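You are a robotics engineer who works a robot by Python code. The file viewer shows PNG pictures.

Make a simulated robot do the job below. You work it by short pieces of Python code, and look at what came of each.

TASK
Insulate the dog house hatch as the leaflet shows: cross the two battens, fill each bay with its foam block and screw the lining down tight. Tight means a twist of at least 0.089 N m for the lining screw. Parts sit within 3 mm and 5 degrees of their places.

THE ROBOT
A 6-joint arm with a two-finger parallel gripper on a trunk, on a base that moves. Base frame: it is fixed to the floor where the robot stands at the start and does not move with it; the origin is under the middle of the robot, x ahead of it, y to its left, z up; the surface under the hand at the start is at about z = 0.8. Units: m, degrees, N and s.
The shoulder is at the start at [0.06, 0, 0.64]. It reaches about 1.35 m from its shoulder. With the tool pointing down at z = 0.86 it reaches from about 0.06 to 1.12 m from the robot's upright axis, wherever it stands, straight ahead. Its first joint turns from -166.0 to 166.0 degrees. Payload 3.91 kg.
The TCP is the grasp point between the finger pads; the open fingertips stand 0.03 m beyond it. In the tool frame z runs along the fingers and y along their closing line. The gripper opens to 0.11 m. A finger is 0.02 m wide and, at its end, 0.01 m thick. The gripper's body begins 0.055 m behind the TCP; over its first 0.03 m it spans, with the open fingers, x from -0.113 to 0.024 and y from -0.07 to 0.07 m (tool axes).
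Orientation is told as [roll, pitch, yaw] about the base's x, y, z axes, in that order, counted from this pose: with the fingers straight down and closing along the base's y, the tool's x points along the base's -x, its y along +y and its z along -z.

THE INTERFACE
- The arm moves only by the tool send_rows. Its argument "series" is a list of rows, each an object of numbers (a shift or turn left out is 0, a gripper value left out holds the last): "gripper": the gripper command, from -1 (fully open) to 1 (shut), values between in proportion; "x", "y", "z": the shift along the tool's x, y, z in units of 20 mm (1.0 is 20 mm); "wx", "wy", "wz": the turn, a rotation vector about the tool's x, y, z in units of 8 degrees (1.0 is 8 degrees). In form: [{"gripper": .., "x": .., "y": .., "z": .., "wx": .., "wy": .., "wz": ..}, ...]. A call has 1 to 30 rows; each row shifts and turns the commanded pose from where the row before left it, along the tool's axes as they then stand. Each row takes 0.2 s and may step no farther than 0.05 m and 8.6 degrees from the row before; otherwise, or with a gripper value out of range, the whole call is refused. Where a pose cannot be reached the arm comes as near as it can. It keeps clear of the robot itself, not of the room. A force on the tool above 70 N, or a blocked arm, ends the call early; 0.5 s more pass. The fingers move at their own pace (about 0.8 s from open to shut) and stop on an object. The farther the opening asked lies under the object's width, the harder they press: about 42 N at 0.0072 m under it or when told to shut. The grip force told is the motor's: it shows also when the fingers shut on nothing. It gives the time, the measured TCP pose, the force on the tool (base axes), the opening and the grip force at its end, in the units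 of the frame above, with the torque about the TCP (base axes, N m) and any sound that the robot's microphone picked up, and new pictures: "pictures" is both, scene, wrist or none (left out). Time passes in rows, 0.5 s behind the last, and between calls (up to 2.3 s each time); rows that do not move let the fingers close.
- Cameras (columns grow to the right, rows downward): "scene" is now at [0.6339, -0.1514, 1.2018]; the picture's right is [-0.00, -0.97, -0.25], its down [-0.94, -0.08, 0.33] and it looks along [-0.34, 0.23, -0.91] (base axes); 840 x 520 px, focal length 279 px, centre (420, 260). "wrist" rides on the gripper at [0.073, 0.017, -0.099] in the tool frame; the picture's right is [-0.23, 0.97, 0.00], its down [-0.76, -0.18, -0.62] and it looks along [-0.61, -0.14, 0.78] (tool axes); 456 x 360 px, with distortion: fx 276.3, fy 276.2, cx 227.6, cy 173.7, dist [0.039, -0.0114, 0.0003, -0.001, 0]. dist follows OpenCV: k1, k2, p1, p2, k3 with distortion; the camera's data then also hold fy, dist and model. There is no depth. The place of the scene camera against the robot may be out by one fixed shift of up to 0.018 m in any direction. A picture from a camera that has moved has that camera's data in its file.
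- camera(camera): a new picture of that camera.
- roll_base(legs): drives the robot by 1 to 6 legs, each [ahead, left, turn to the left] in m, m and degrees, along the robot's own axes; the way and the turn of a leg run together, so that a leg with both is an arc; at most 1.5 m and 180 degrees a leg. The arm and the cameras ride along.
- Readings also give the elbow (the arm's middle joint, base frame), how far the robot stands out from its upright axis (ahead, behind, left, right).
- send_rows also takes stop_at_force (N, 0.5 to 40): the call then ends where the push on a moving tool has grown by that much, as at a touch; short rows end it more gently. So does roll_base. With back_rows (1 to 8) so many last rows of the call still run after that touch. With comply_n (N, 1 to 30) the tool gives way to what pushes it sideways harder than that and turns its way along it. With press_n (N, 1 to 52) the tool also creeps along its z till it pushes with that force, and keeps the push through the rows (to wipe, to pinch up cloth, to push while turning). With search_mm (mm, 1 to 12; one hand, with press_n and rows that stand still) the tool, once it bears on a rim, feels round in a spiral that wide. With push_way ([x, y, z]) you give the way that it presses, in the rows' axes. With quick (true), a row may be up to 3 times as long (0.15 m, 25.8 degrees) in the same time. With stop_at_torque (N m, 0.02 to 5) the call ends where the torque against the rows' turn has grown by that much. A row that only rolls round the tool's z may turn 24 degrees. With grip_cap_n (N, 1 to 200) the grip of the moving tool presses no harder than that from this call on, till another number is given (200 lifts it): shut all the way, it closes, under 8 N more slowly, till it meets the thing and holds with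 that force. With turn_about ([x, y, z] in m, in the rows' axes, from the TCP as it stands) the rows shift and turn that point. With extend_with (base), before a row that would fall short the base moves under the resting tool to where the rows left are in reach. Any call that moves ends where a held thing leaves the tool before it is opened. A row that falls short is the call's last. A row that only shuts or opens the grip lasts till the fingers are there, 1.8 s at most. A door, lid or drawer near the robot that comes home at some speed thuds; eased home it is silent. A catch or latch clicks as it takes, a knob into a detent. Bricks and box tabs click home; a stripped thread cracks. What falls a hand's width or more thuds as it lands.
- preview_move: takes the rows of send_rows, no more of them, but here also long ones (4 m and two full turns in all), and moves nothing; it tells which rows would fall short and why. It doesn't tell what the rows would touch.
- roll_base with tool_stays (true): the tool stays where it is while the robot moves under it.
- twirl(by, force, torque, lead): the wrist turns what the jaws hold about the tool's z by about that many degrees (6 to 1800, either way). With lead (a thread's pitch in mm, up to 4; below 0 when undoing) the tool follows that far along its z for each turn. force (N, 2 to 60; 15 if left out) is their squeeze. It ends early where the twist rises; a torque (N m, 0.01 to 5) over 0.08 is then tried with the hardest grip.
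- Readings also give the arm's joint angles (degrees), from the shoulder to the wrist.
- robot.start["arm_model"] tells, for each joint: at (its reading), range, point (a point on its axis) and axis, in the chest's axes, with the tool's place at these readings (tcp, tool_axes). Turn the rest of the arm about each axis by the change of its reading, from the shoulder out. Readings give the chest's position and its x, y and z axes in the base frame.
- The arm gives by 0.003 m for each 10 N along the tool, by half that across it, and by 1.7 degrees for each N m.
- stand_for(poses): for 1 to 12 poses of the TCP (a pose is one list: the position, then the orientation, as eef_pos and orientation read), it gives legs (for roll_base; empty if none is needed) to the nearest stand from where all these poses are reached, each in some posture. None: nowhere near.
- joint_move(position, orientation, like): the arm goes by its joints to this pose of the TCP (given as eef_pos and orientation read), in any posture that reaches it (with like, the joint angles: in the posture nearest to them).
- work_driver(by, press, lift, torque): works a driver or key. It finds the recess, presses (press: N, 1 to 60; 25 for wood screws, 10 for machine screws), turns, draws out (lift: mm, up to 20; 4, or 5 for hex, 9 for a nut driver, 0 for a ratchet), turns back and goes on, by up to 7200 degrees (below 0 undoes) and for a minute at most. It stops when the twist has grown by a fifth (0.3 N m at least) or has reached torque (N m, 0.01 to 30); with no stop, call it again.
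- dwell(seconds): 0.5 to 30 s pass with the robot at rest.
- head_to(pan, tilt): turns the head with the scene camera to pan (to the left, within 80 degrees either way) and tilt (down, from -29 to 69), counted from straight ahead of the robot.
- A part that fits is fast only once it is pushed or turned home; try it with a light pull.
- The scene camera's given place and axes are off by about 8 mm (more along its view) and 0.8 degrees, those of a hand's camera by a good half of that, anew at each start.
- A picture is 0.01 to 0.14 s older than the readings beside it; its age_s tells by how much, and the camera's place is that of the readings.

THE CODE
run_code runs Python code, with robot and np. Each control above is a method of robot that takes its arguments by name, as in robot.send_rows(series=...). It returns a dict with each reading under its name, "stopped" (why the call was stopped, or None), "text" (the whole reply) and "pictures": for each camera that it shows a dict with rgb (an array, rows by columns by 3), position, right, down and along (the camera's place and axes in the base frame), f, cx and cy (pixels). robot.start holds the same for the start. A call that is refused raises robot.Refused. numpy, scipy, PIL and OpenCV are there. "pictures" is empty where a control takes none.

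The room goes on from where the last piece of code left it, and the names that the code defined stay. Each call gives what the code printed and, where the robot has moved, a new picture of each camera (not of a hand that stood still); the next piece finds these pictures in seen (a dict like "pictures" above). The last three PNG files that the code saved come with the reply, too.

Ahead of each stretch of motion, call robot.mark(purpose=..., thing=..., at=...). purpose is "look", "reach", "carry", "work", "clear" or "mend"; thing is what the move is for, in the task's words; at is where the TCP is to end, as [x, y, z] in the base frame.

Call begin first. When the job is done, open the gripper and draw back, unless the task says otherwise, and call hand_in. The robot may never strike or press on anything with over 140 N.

Request:
begin()

```text
The code runs in /workdir/runs/start0.
time: 0.0
eef_pos: [0.5659, -0.181, 1.1884]
orientation: [0.0, 0.0, 0.0]
ft_force: [0.2, -0.4, 0.0]
wrist_torque: [0.04, 0.02, -0.03]
gripper_width: 0.11
finger_force: 0.1
joint angles: [19.7, -3.6, 0.0, 81.5, 0.0, 102.1, -19.7]
elbow: [0.0687, -0.0027, 1.2344]
robot x, y, heading: [-0.0001, -0.0007, 0.0]
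stands out: [0.682, 0.305, 0.305, 0.305]
chest position: [0.0611, -0.0, 0.6392]
chest axes: [[1.0, 0.0, -0.0025], [0.0, 1.0, 0.0006], [0.0025, -0.0006, 1.0]]
head pan, tilt: [14.2, 19.9]
at 0 s; pictures: scene, wrist
```

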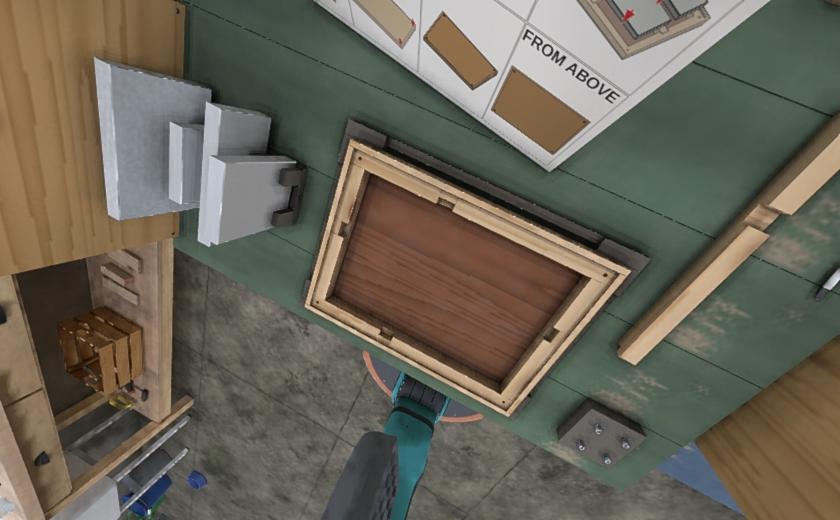

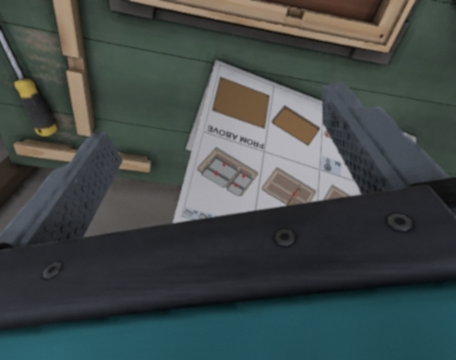

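```python
import json, os
from PIL import Image
print(os.getcwd())
s=robot.start
for k,v in s.items():
    if k=='pictures':
        for c,p in v.items():
            print(c,{kk:(vv if kk!='rgb' else vv.shape) for kk,vv in p.items()})
    else: print(k,v)
print([m for m in dir(robot) if not m.startswith('_')])
def save(p,name,scale=2,box=None):
    im=Image.fromarray(p['rgb'] if isinstance(p,dict) else p)
    if box: im=im.crop(box)
    im=im.resize((int(im.width*scale),int(im.height*scale)),Image.LANCZOS)
    im.save(name)
save(s['pictures']['scene'],'s0.png',2)
save(s['pictures']['wrist'],'w0.png',3)
```

```text
/workdir/runs/start0
stopped None
text time: 0.0
eef_pos: [0.5659, -0.181, 1.1884]
orientation: [0.0, 0.0, 0.0]
ft_force: [0.2, -0.4, 0.0]
wrist_torque: [0.04, 0.02, -0.03]
gripper_width: 0.11
finger_force: 0.1
joint angles: [19.7, -3.6, 0.0, 81.5, 0.0, 102.1, -19.7]
elbow: [0.0687, -0.0027, 1.2344]
robot x, y, heading: [-0.0001, -0.0007, 0.0]
stands out: [0.682, 0.305, 0.305, 0.305]
chest position: [0.0611, -0.0, 0.6392]
chest axes: [[1.0, 0.0, -0.0025], [0.0, 1.0, 0.0006], [0.0025, -0.0006, 1.0]]
head pan, tilt: [14.2, 19.9]
time 0.0
eef_pos [0.5659, -0.181, 1.1884]
orientation [0.0, 0.0, 0.0]
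ft_force [0.2, -0.4, 0.0]
wrist_torque [0.04, 0.02, -0.03]
gripper_width 0.11
finger_force 0.1
joint angles [19.7, -3.6, 0.0, 81.5, 0.0, 102.1, -19.7]
elbow [0.0687, -0.0027, 1.2344]
robot x, y, heading [-0.0001, -0.0007, 0.0]
stands out [0.682, 0.305, 0.305, 0.305]
chest position [0.0611, -0.0, 0.6392]
chest axes [[1.0, 0.0, -0.0025], [0.0, 1.0, 0.0006], [0.0025, -0.0006, 1.0]]
head pan, tilt [14.2, 19.9]
scene {'position': array([ 0.6339, -0.1514,  1.2018]), 'right': array([-4.000e-04, -9.692e-01, -2.461e-01]), 'down': array([-0.9398, -0.0838,  0.3314]), 'along': array([-0.3418,  0.2314, -0.9108]), 'f': 278.8, 'cx': 420.0, 'cy': 260.0, 'age_s': 0.084, 'rgb': (520, 840, 3)}
wrist {'position': array([ 0.4932, -0.164 ,  1.2873]), 'right': array([0.2273, 0.9738, 0.0016]), 'down': array([ 0.7626, -0.1791,  0.6216]), 'along': array([ 0.6057, -0.1401, -0.7833]), 'f': 276.3, 'cx': 227.6, 'cy': 173.7, 'fy': 276.2, 'dist': array([ 0.039 , -0.0114,  0.0003, -0.001 ,  0.    ]), 'model': 'radial', 'age_s': 0.069, 'rgb': (360, 456, 3)}
arm_model {'at': [19.73, -3.63, 0.0, 81.46, 0.03, 102.09, -19.71], 'range': [[-164.0, 164.0], [-84.0, 118.0], [0.0, 0.0], [2.0, 147.0], [-164.0, 164.0], [-115.0, 115.0], [-172.0, 172.0]], 'point': [[-0.0012, 0.0003, -0.1493], [-0.0016, 0.0004, 0.0007], [-0.0127, 0.0043, 0.1781], [0.005, -0.0022, 0.5952], [0.1567, -0.0566, 0.6778], [0.4989, -0.1794, 0.7572], [0.4992, -0.1794, 0.6872]], 'axis': [[0.0025, -0.0006, -1.0], [0.3375, 0.9413, 0.0003], [0.0, 0.0, 0.0], [0.3375, 0.9413, 0.0003], [0.9196, -0.3298, 0.2134], [0.3374, 0.9413, 0.0008], [0.0041, -0.0007, -1.0]], 'slides': [False, False, False, False, False, False, False], 'tcp': [0.4997, -0.1795, 0.5522], 'tool_axes': [[-1.0, 0.0001, -0.0041], [0.0001, 1.0, -0.0007], [0.0041, -0.0007, -1.0]]}
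['Refused', 'start']
at 0 s; pictures: s0.png, w0.png
```

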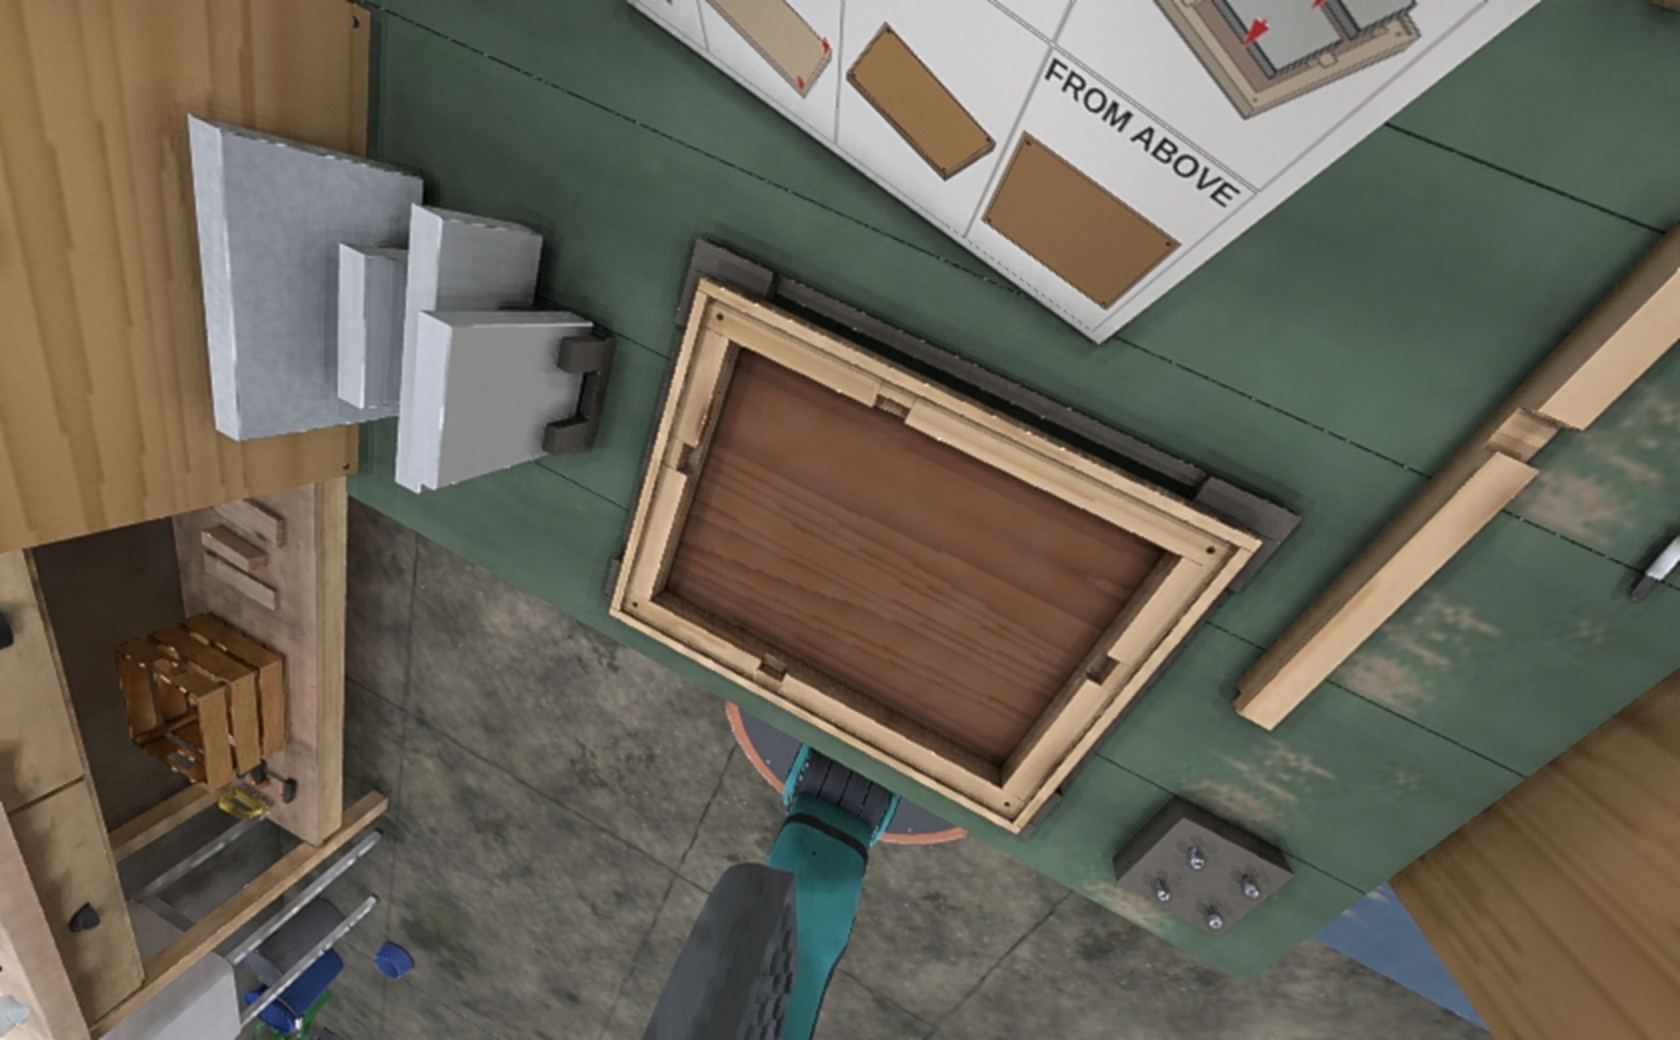

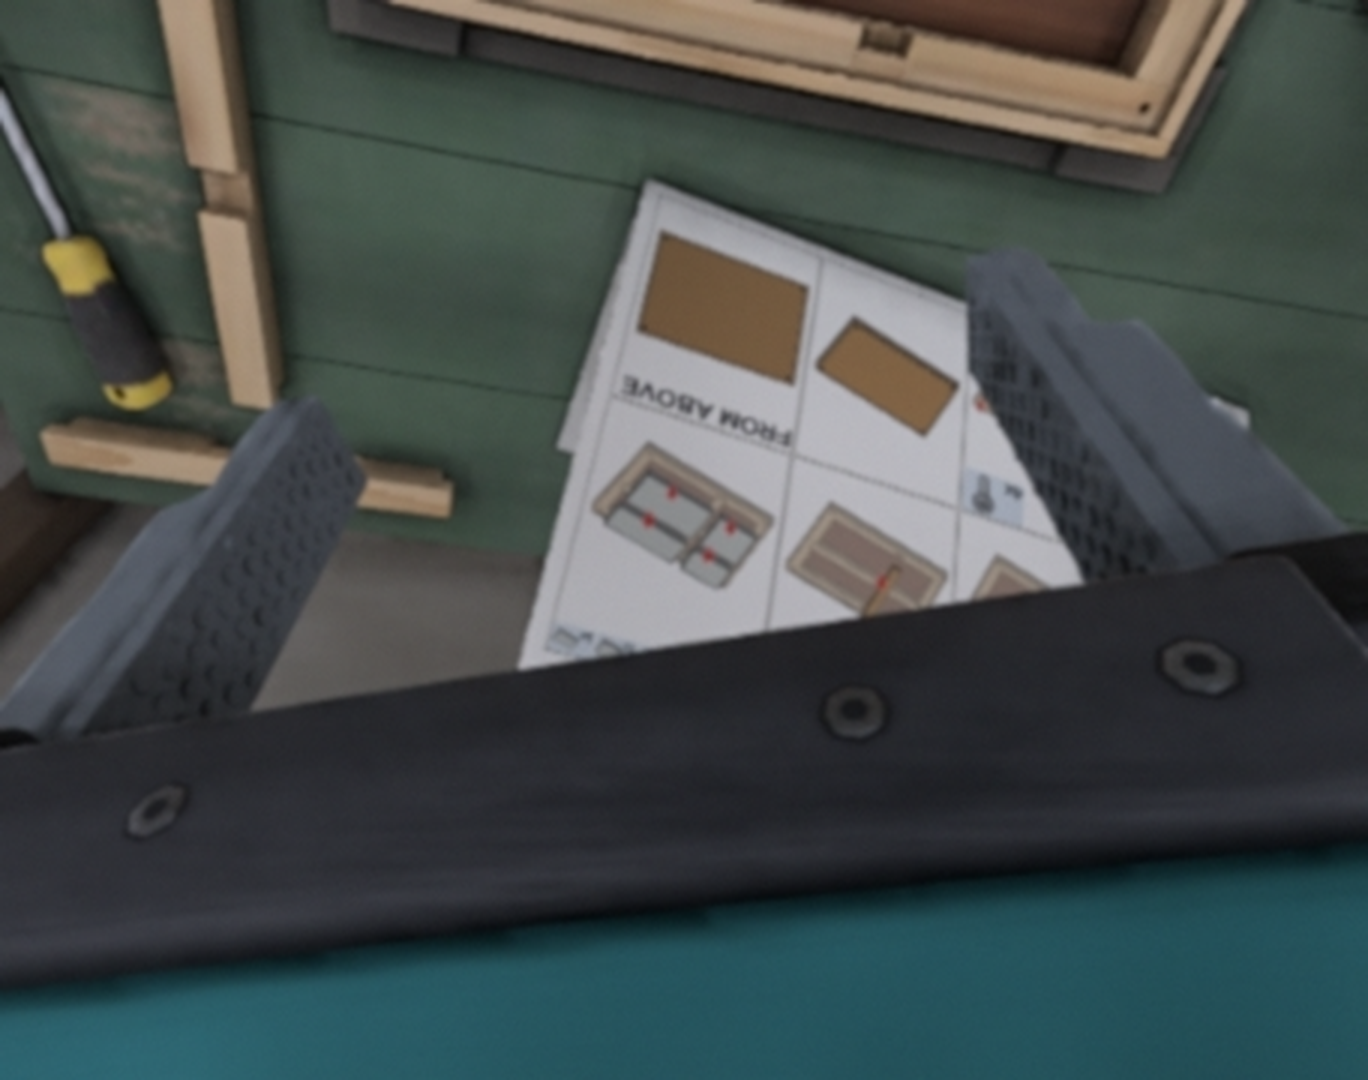

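```python
import cv2
from scipy.spatial.transform import Rotation as Rot
def camR(p): return np.array([p['right'],p['down'],p['along']],float)
def proj(p,P):
    P=np.atleast_2d(np.asarray(P,float))
    q=(P-p['position'])@camR(p).T
    x=q[:,0]/q[:,2]; y=q[:,1]/q[:,2]
    if 'dist' in p:
        k1,k2,p1,p2,k3=p['dist']; r2=x*x+y*y
        r2c=np.minimum(r2,2.0)
        c=1+k1*r2c+k2*r2c**2+k3*r2c**3
        x,y=x*c+2*p1*x*y+p2*(r2+2*x*x), y*c+p1*(r2+2*y*y)+2*p2*x*y
    u=p['f']*x+p['cx']; v=p.get('fy',p['f'])*y+p['cy']
    u[q[:,2]<=0]=-1e4
    return np.stack([u,v],1)
def ray(p,uv):
    uv=np.atleast_2d(np.asarray(uv,float))
    K=np.array([[p['f'],0,p['cx']],[0,p.get('fy',p['f']),p['cy']],[0,0,1]])
    n=cv2.undistortPoints(uv.reshape(-1,1,2),K,np.array(p.get('dist',np.zeros(5)),float)).reshape(-1,2)
    d=np.c_[n,np.ones(len(n))]@camR(p)
    return d/np.linalg.norm(d,axis=1,keepdims=True)
def onz(p,uv,z):
    d=ray(p,uv); t=(z-p['position'][2])/d[:,2]
    return p['position']+d*t[:,None]
def ortho(p,z,x0,x1,y0,y1,res=0.001,grid=0.05,name=None):
    # picture up = +x, picture left = +y
    xs=np.arange(x1,x0,-res); ys=np.arange(y1,y0,-res)
    X,Y=np.meshgrid(xs,ys,indexing='ij')
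    uv=proj(p,np.stack([X.ravel(),Y.ravel(),np.full(X.size,z)],1)).astype(np.float32)
    im=cv2.remap(p['rgb'],uv[:,0].reshape(X.shape),uv[:,1].reshape(X.shape),cv2.INTER_CUBIC).copy()
    if grid:
        ov=im.copy()
        for x in np.arange(np.ceil(x0/grid)*grid,x1,grid):
            r=int(round((x1-x)/res)); cv2.line(ov,(0,r),(im.shape[1],r),(0,255,255),1); cv2.putText(im,'%.3f'%x,(2,r-2),0,0.4,(255,255,0),1);cv2.putText(ov,'%.3f'%x,(2,r-2),0,0.4,(255,255,0),1)
        for y in np.arange(np.ceil(y0/grid)*grid,y1,grid):
            c=int(round((y1-y)/res)); cv2.line(ov,(c,0),(c,im.shape[0]),(0,255,255),1); cv2.putText(im,'%.3f'%y,(c+2,12),0,0.4,(255,255,0),1);cv2.putText(ov,'%.3f'%y,(c+2,12),0,0.4,(255,255,0),1)
        im=cv2.addWeighted(im,0.7,ov,0.3,0)
    if name: Image.fromarray(im).save(name)
    return im
S0=s['pictures']['scene']; W0=s['pictures']['wrist']
ortho(S0,0.8,0.1,1.0,-0.7,0.7,0.001,0.1,'o1.png')
ortho(W0,0.8,0.4,1.3,-0.8,0.4,0.001,0.1,'o2.png');
```

```text
at 0 s; pictures: o1.png, o2.png
```

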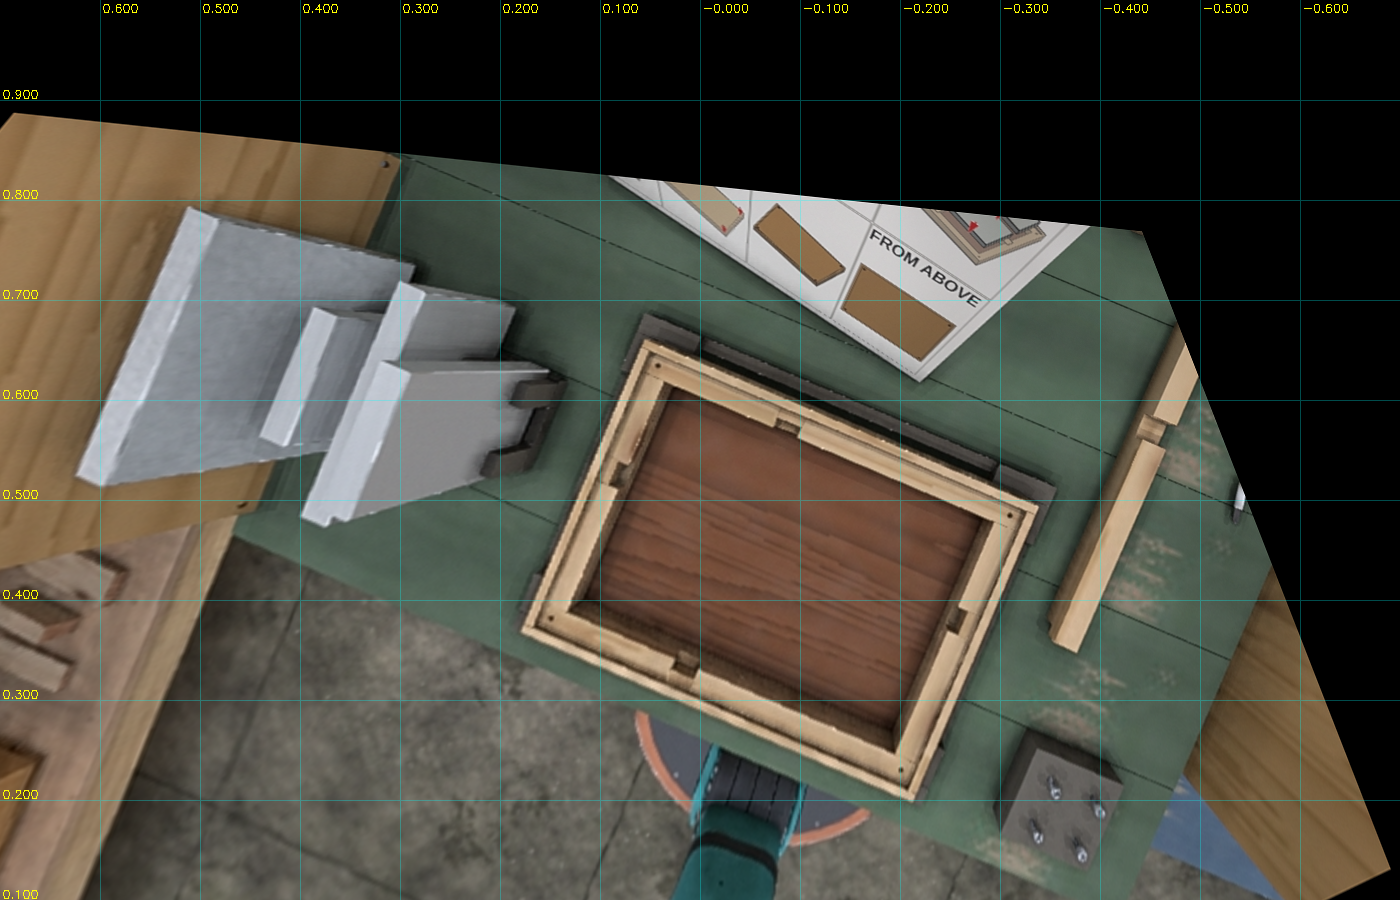

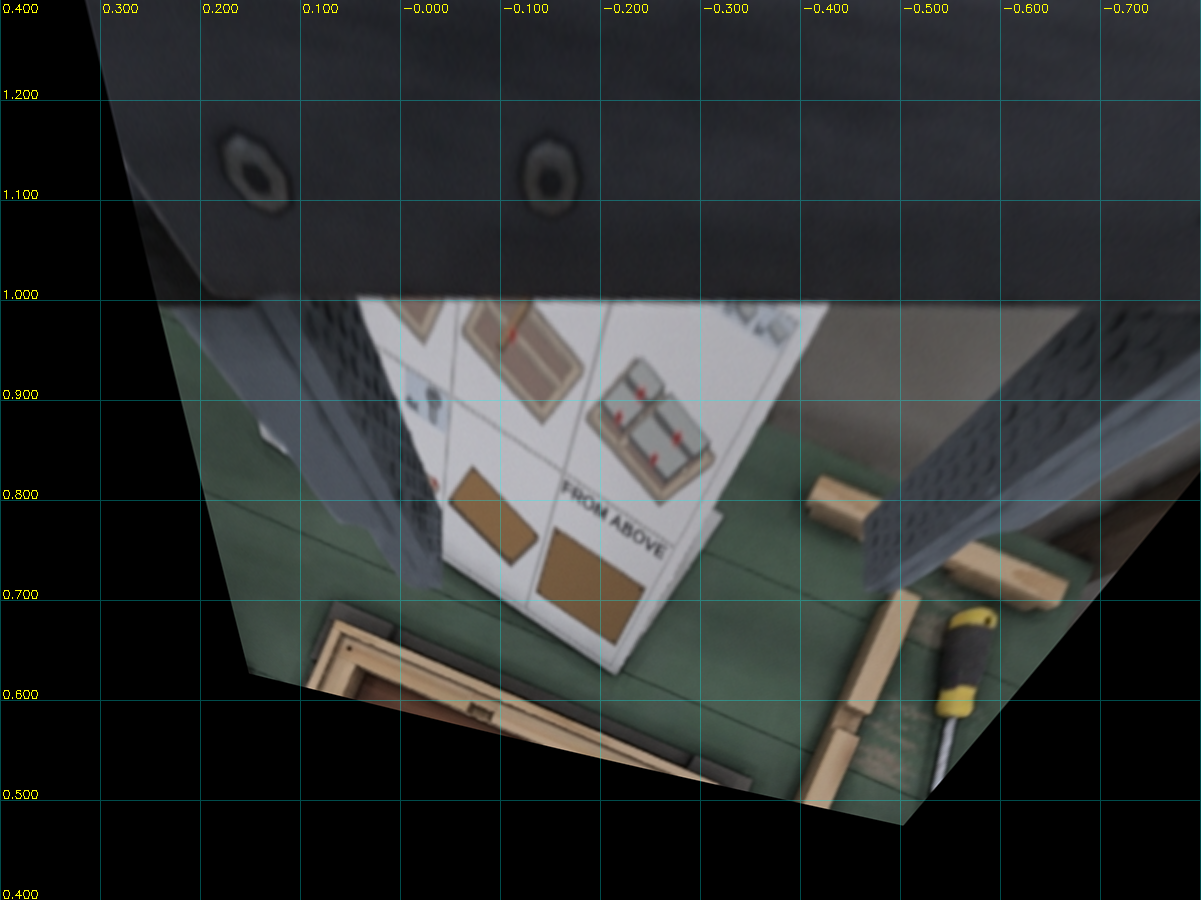

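```python
robot.mark(purpose="look",thing="leaflet and parts on the bench",at=[0.5659,-0.181,1.1884])
r=robot.head_to(pan=0,tilt=-15)
print(r['text'])
S1=r['pictures']['scene']
print({k:v for k,v in S1.items() if k!='rgb'})
save(S1,'s1.png',2)
```

```text
time: 1.4
eef_pos: [0.5661, -0.1807, 1.1882]
orientation: [0.1, 0.0, 0.0]
ft_force: [-0.3, -0.1, 0.5]
wrist_torque: [-0.03, 0.02, 0.02]
gripper_width: 0.11
finger_force: 0.0
joint angles: [19.7, -3.6, 0.0, 81.5, 0.0, 102.1, -19.7]
elbow: [0.0687, -0.0027, 1.2344]
robot x, y, heading: [-0.0001, -0.0007, 0.0]
stands out: [0.714, 0.305, 0.305, 0.305]
chest position: [0.0611, -0.0, 0.6392]
chest axes: [[1.0, 0.0, -0.0025], [0.0, 1.0, 0.0006], [0.0025, -0.0006, 1.0]]
head pan, tilt: [0.0, -15.0]
{'position': array([ 0.7059, -0.1806,  1.2097]), 'right': array([-2.e-04, -1.e+00, -9.e-04]), 'down': array([-9.663e-01,  4.000e-04, -2.576e-01]), 'along': array([ 2.576e-01,  8.000e-04, -9.663e-01]), 'f': 278.8, 'cx': 420.0, 'cy': 260.0, 'age_s': 0.068}
at 1 s; pictures: scene, wrist, s1.png
```

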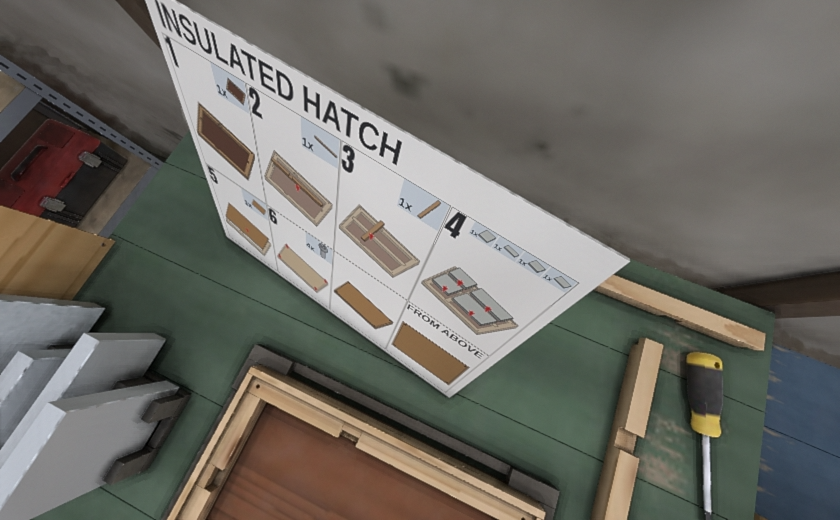

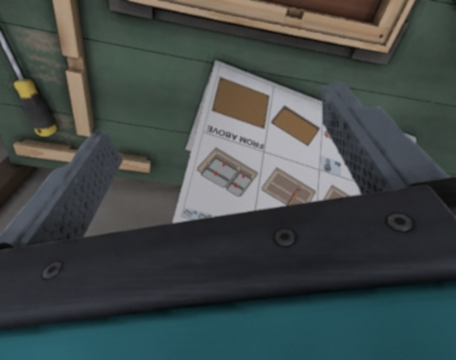

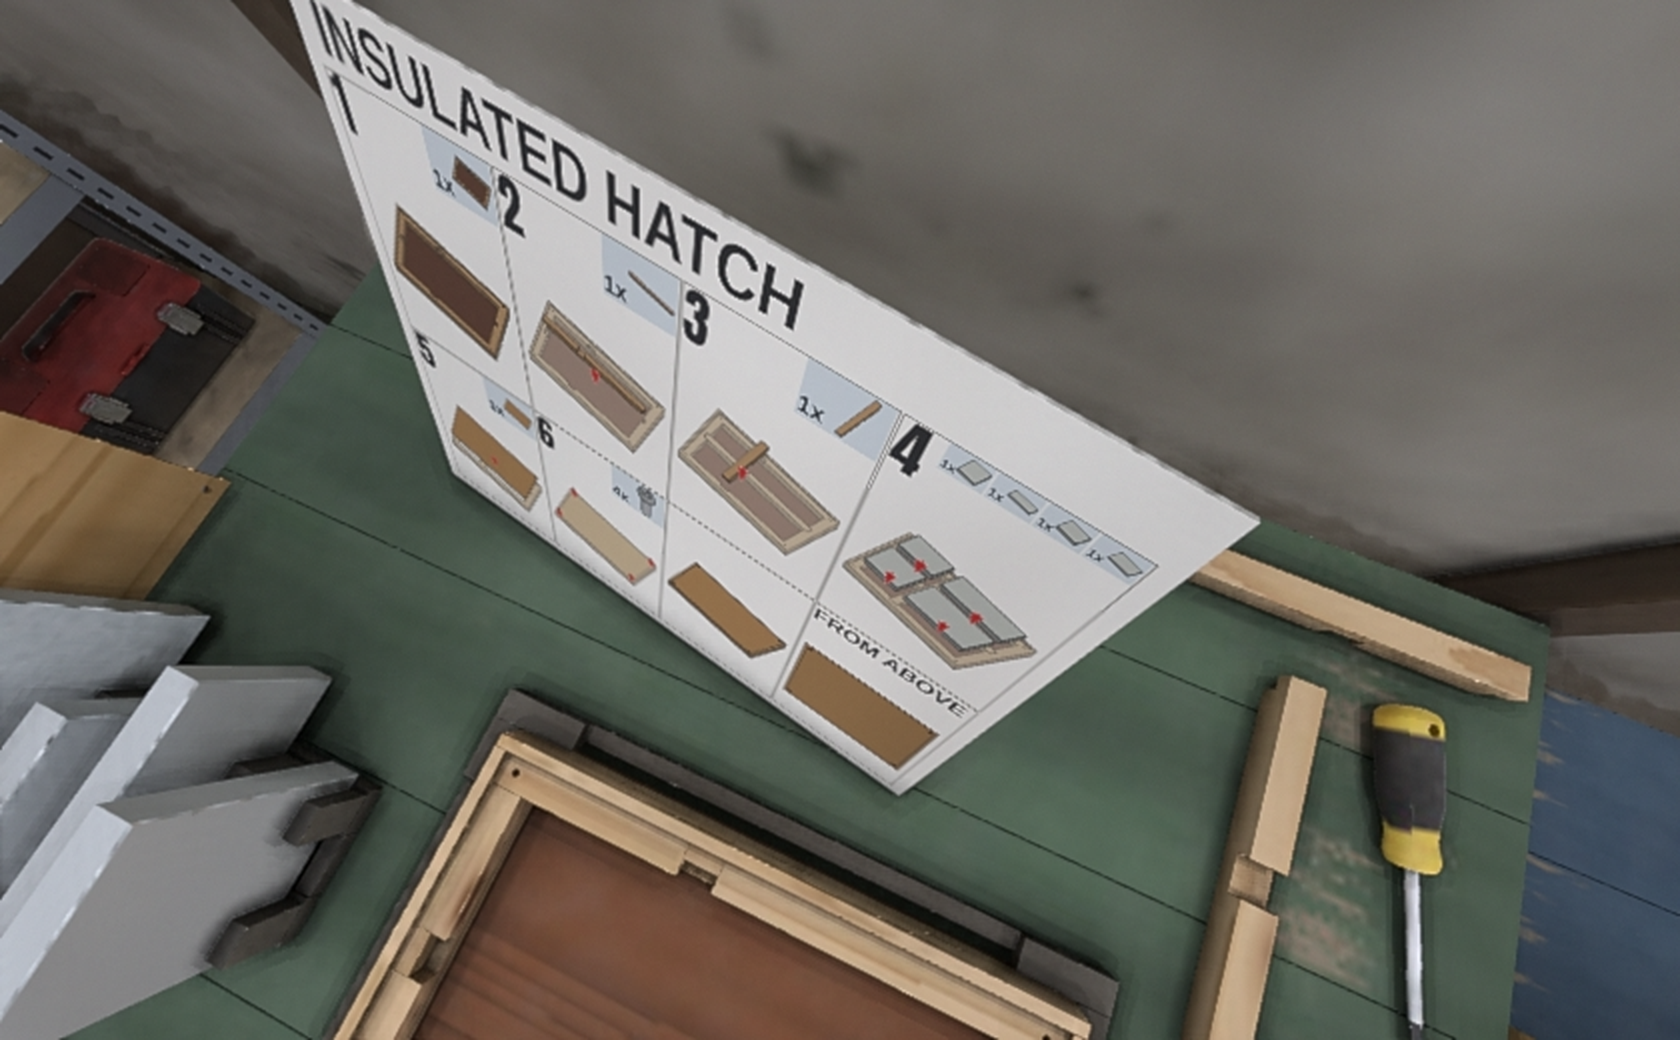

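```python
src=np.float32([[288,-10],[1260,520],[897,796],[452,472]])/2
dst=np.float32([[0,0],[1600,0],[1600,1130],[0,1130]])
H=cv2.getPerspectiveTransform(src,dst)
Image.fromarray(cv2.warpPerspective(S1['rgb'],H,(1600,1130),flags=cv2.INTER_CUBIC)).save('leaf.png')
ortho(S1,0.8,0.4,1.1,-0.8,0.5,0.001,0.1,'o1.png');
```

```text
at 1 s; pictures: leaf.png, o1.png
```

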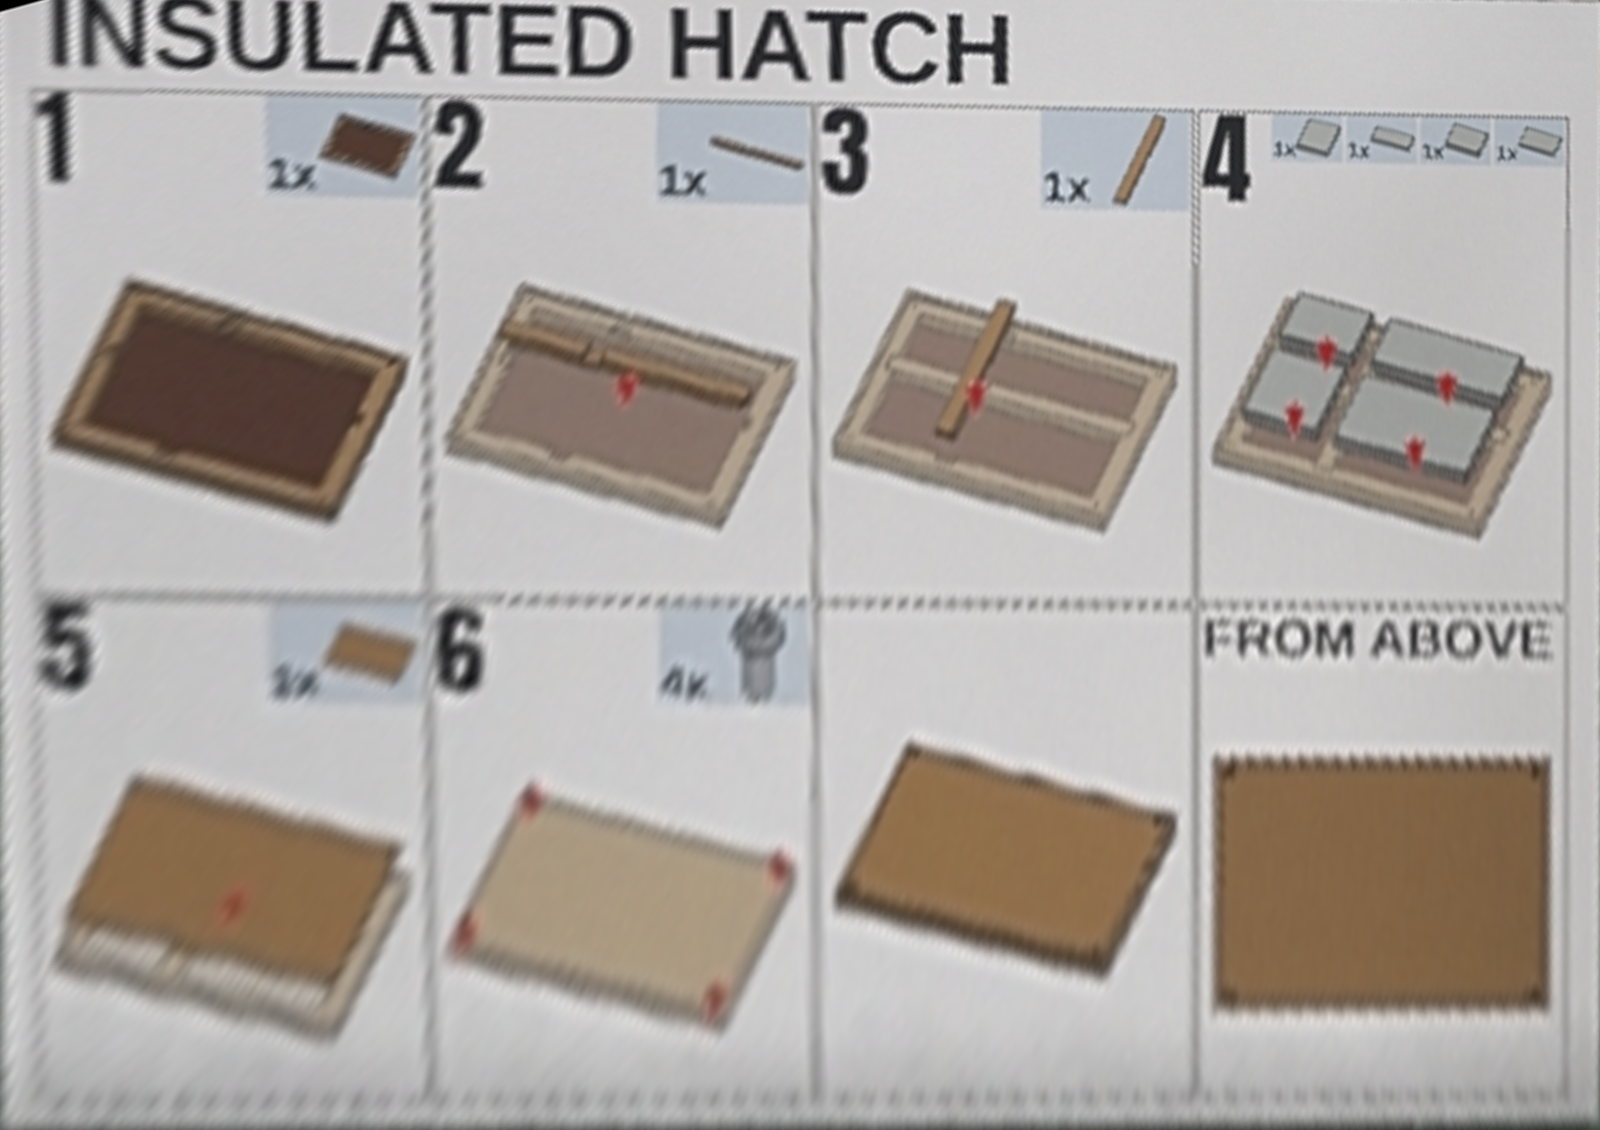

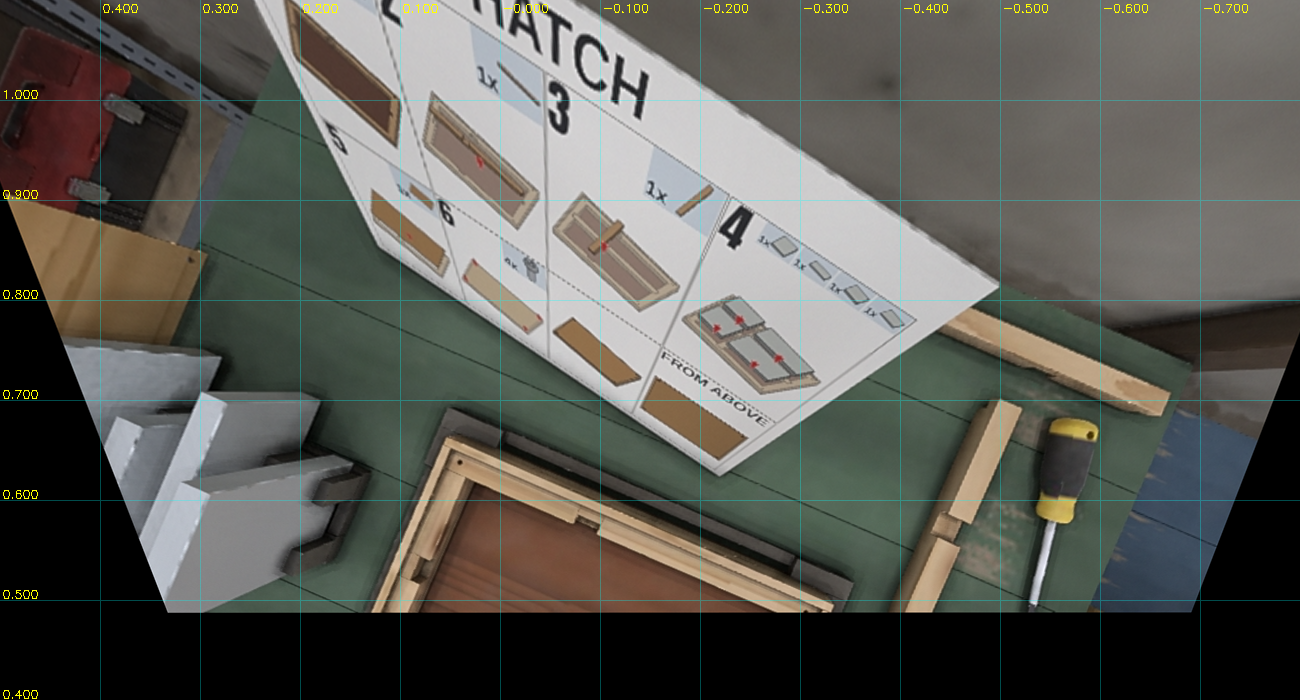

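```python
robot.mark(purpose="look",thing="foam blocks and lining",at=[0.5659,-0.181,1.1884])
r=robot.head_to(pan=50,tilt=5)
S2=r['pictures']['scene']; print(r['stands out'],{k:v for k,v in S2.items() if k!='rgb'})
save(S2,'s2.png',2)
robot.mark(purpose="look",thing="battens, driver and screws",at=[0.5659,-0.181,1.1884])
r=robot.head_to(pan=-25,tilt=20)
S3=r['pictures']['scene']; print(r['stands out'],{k:v for k,v in S3.items() if k!='rgb'})
save(S3,'s3.png',2)
```

```text
[0.689, 0.305, 0.305, 0.305] {'position': array([ 0.6655, -0.0884,  1.2406]), 'right': array([-0.0015, -0.6409, -0.7676]), 'down': array([-0.996 , -0.0677,  0.0586]), 'along': array([-0.0895,  0.7646, -0.6382]), 'f': 278.8, 'cx': 420.0, 'cy': 260.0, 'age_s': 0.089}
[0.682, 0.305, 0.305, 0.305] {'position': array([ 0.6338, -0.2312,  1.2091]), 'right': array([ 7.000e-04, -9.067e-01,  4.217e-01]), 'down': array([-0.9387,  0.1449,  0.3129]), 'along': array([-0.3448, -0.396 , -0.851 ]), 'f': 278.8, 'cx': 420.0, 'cy': 260.0, 'age_s': 0.068}
at 5 s; pictures: scene, wrist, s2.png, s3.png
```

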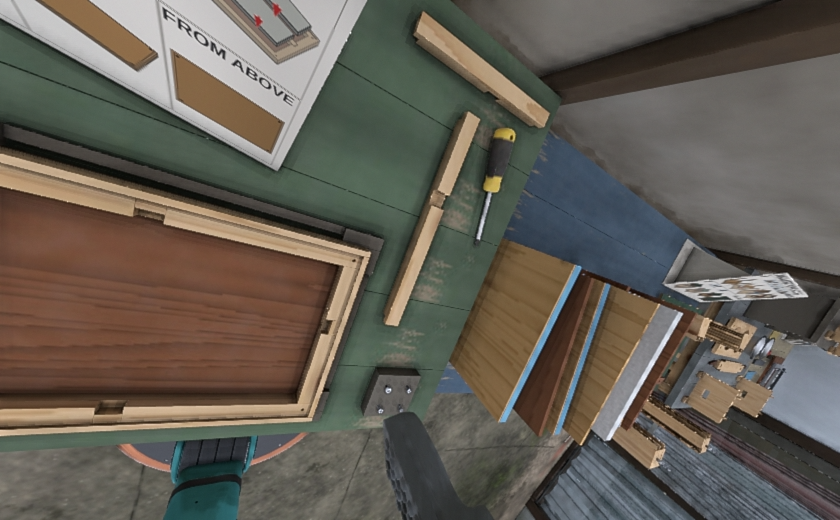

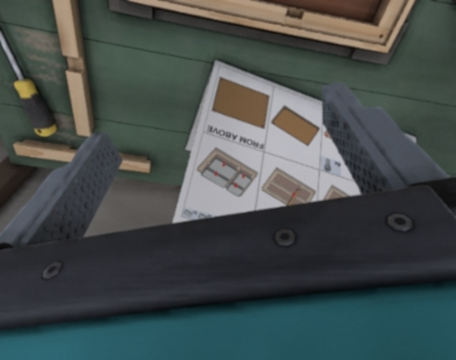

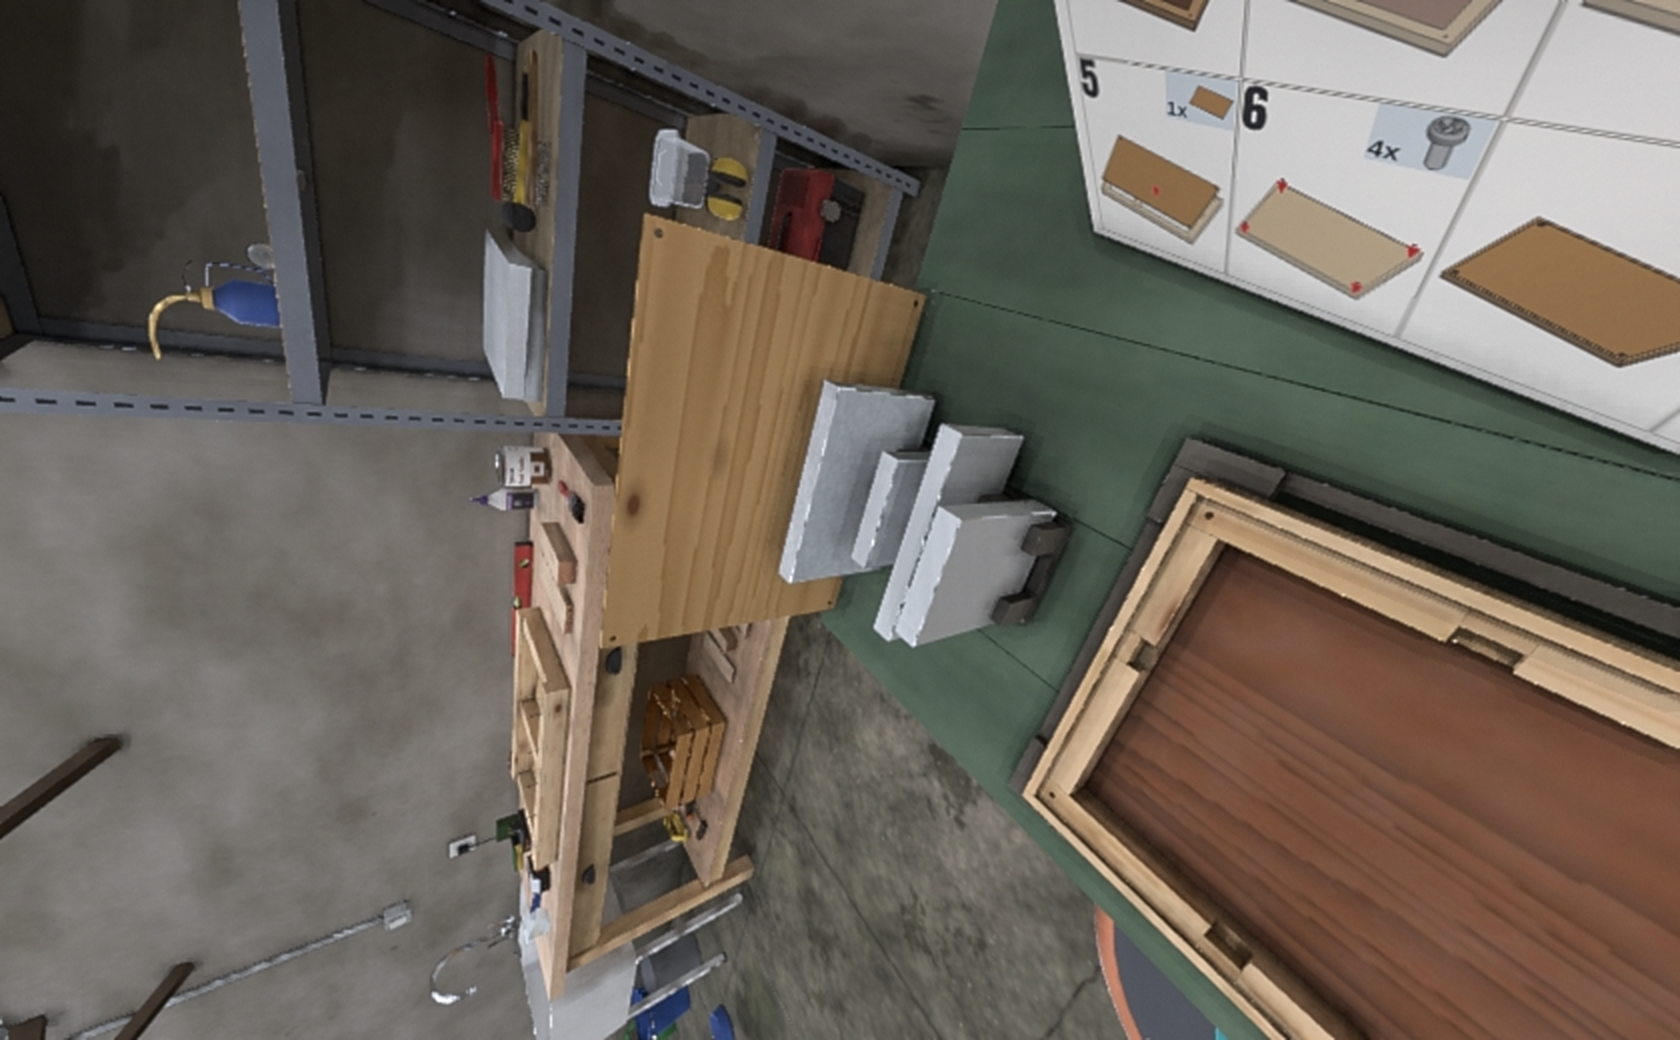

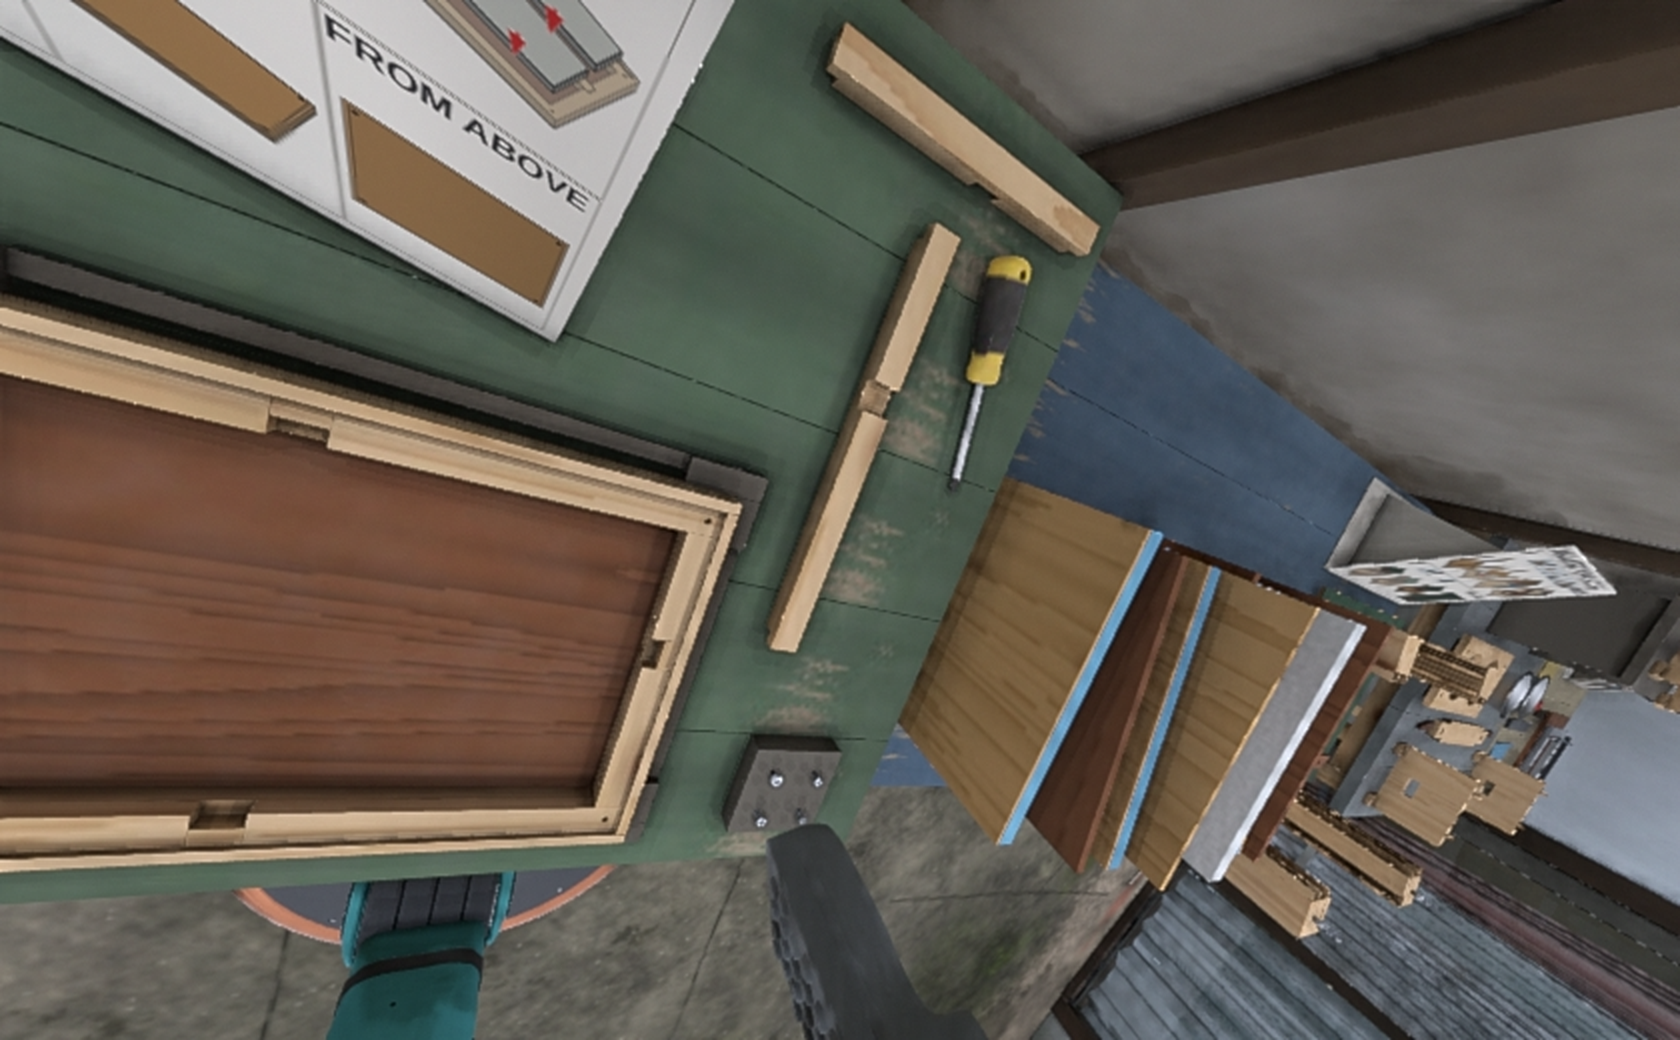

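```python
from scipy.spatial.transform import Slerp
import pickle, time
R0=np.diag([-1.,1,-1])
def ori2R(o): return Rot.from_euler('xyz',o,degrees=True).as_matrix()@R0
def R2ori(R): return Rot.from_matrix(R@R0).as_euler('xyz',degrees=True)
def Rz(a): return Rot.from_euler('z',a,degrees=True).as_matrix()
def Rax(ax,a): ax=np.asarray(ax,float); return Rot.from_rotvec(ax/np.linalg.norm(ax)*np.radians(a)).as_matrix()
def down(yaw): return Rz(yaw)@R0
ST={'r':r}
VIEWS={}
def addview(name,p,rr,cam):
    d=dict(p); d['cam']=cam; d['tp']=np.array(rr['eef_pos'],float); d['tR']=ori2R(rr['orientation']); d['head']=rr.get('head pan, tilt'); d['w']=rr['gripper_width']; d['name']=name
    d['base']=rr.get('robot x, y, heading')
    VIEWS[name]=d; return d
addview('S0',S0,s,'scene'); addview('W0',W0,s,'wrist')
for n_,p_,h_ in (('S1',S1,[0,-15]),('S2',S2,[50,5]),('S3',S3,[-25,20])):
    d=addview(n_,p_,r,'scene'); d['head']=h_
def cur():
    rr=ST['r']; return np.array(rr['eef_pos'],float), ori2R(rr['orientation'])
def rows_from(poses,p0,Rc,grips=None):
    rows=[]; p=p0.copy(); R=Rc.copy()
    for i,(q,Q) in enumerate(poses):
        d=R.T@(q-p)/0.02; w=Rot.from_matrix(R.T@Q).as_rotvec(degrees=True)/8
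        row=dict(x=float(d[0]),y=float(d[1]),z=float(d[2]),wx=float(w[0]),wy=float(w[1]),wz=float(w[2]))
        if grips is not None and grips[i] is not None: row['gripper']=float(np.clip(grips[i],-1,1))
        rows.append(row); p=q; R=Q
    return rows
def g_of(w): return float(np.clip(1-2*w/0.11,-1,1))
def plan(wps,v=0.04,wv=7.5,p0=None,Rc=None,blend=0.04,ease=True):
    """wps: list of (pos,R). smooth path, returns list of poses and the path parameter (in waypoint index) of each"""
    if p0 is None: p0,Rc=cur()
    P=[np.array(p0,float)]+[np.array(w[0],float) for w in wps]; Rs=[Rc]+[w[1] for w in wps]
    cost=[max(np.linalg.norm(P[i+1]-P[i])/v, np.degrees(Rot.from_matrix(Rs[i].T@Rs[i+1]).magnitude())/wv,1e-4) for i in range(len(wps))]
    T=np.r_[0,np.cumsum(cost)]
    sl=Slerp(T,Rot.from_matrix(np.array(Rs)))
    P=np.array(P)
    def pos(t): return np.array([np.interp(t,T,P[:,k]) for k in range(3)])
    def posb(t):
        for i in range(1,len(T)-1):
            l0=np.linalg.norm(P[i]-P[i-1]); l1=np.linalg.norm(P[i+1]-P[i])
            if l0<1e-6 or l1<1e-6: continue
            b=min(blend,l0*0.45,l1*0.45); ta=T[i]-cost[i-1]*b/l0; tb=T[i]+cost[i]*b/l1
            if ta<t<tb and b>0:
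                u=(t-ta)/(tb-ta); return (1-u)**2*pos(ta)+2*u*(1-u)*P[i]+u*u*pos(tb)
        return pos(t)
    n=max(1,int(np.ceil(T[-1]+(1.2 if ease and T[-1]>1 else 0))))
    while True:
        wts=np.ones(n)
        if ease and n>=3: wts[0]=0.55; wts[-1]=0.35
        if ease and n>=5: wts[-2]=0.8
        ts=np.minimum(np.cumsum(wts)/wts.sum()*T[-1],T[-1])
        poses=[(posb(t),sl(t).as_matrix()) for t in ts]
        pp=np.array([P[0]]+[a for a,b in poses]); RR=[Rc]+[b for a,b in poses]
        ok=np.linalg.norm(np.diff(pp,axis=0),axis=1).max()<0.0495 and max(np.degrees(Rot.from_matrix(RR[i].T@RR[i+1]).magnitude()) for i in range(n))<8.5
        if ok: break
        n+=1
    return poses,np.interp(ts,T,np.arange(len(T)))
def brief(rr):
    print('t',rr['time'],'pos',rr['eef_pos'],'ori',rr['orientation'],'F',rr['ft_force'],'T',rr['wrist_torque'],'w',rr['gripper_width'],'ff',rr['finger_force'],'q',rr['joint angles'],'stopped',rr['stopped'])
    known=('time','eef_pos','orientation','ft_force','wrist_torque','gripper_width','finger_force','joint angles','elbow','robot x, y','stands out','chest','head pan')
    for l in rr['text'].split('\n'):
        if not l.startswith(known): print('   >',l)
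def send(rows,**kw):
    rr=None
    k=int(np.ceil(len(rows)/30)); m=int(np.ceil(len(rows)/k))
    for i in range(0,len(rows),m):
        rr=robot.send_rows(series=rows[i:i+m],**kw); ST['r']=rr
        if rr['stopped']: break
    brief(rr); return rr
def move(wps,v=0.04,wv=7.5,grip=None,grip_at=0,blend=0.04,hold=0,ease=True,**kw):
    p0,Rc=cur()
    poses,par=plan(wps,v,wv,p0,Rc,blend,ease)
    grips=[(g_of(grip) if (grip is not None and t>=grip_at) else None) for t in par]
    rows=rows_from(poses,p0,Rc,grips)+[{'x':0.0}]*hold
    rr=send(rows,**kw)
    p,R=cur(); print('   rows',len(rows),'err mm',np.round((p-wps[-1][0])*1000,1),'deg',np.round(Rot.from_matrix(R@wps[-1][1].T).as_rotvec(degrees=True),2))
    return rr
def prev(wps):
    p0,Rc=cur(); rr=robot.preview_move(series=rows_from([(np.array(a,float),b) for a,b in wps],p0,Rc)); print(rr['text']); return rr
def snap(tag,cams=('scene','wrist')):
    out=[]
    for c in cams:
        rr=robot.camera(camera=c); p=rr['pictures'][c]
        out.append(addview(c[0].upper()+tag,p,ST['r'],c))
    return out
def head(pan,tilt):
    rr=robot.head_to(pan=pan,tilt=tilt); ST['r']=rr; return rr
prev([([0.52,-0.41,1.0],down(-23))])
print(robot.camera(camera='scene')['text'])
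```

```text
every row is in reach
taken
at 5 s; pictures: scene, wrist
```

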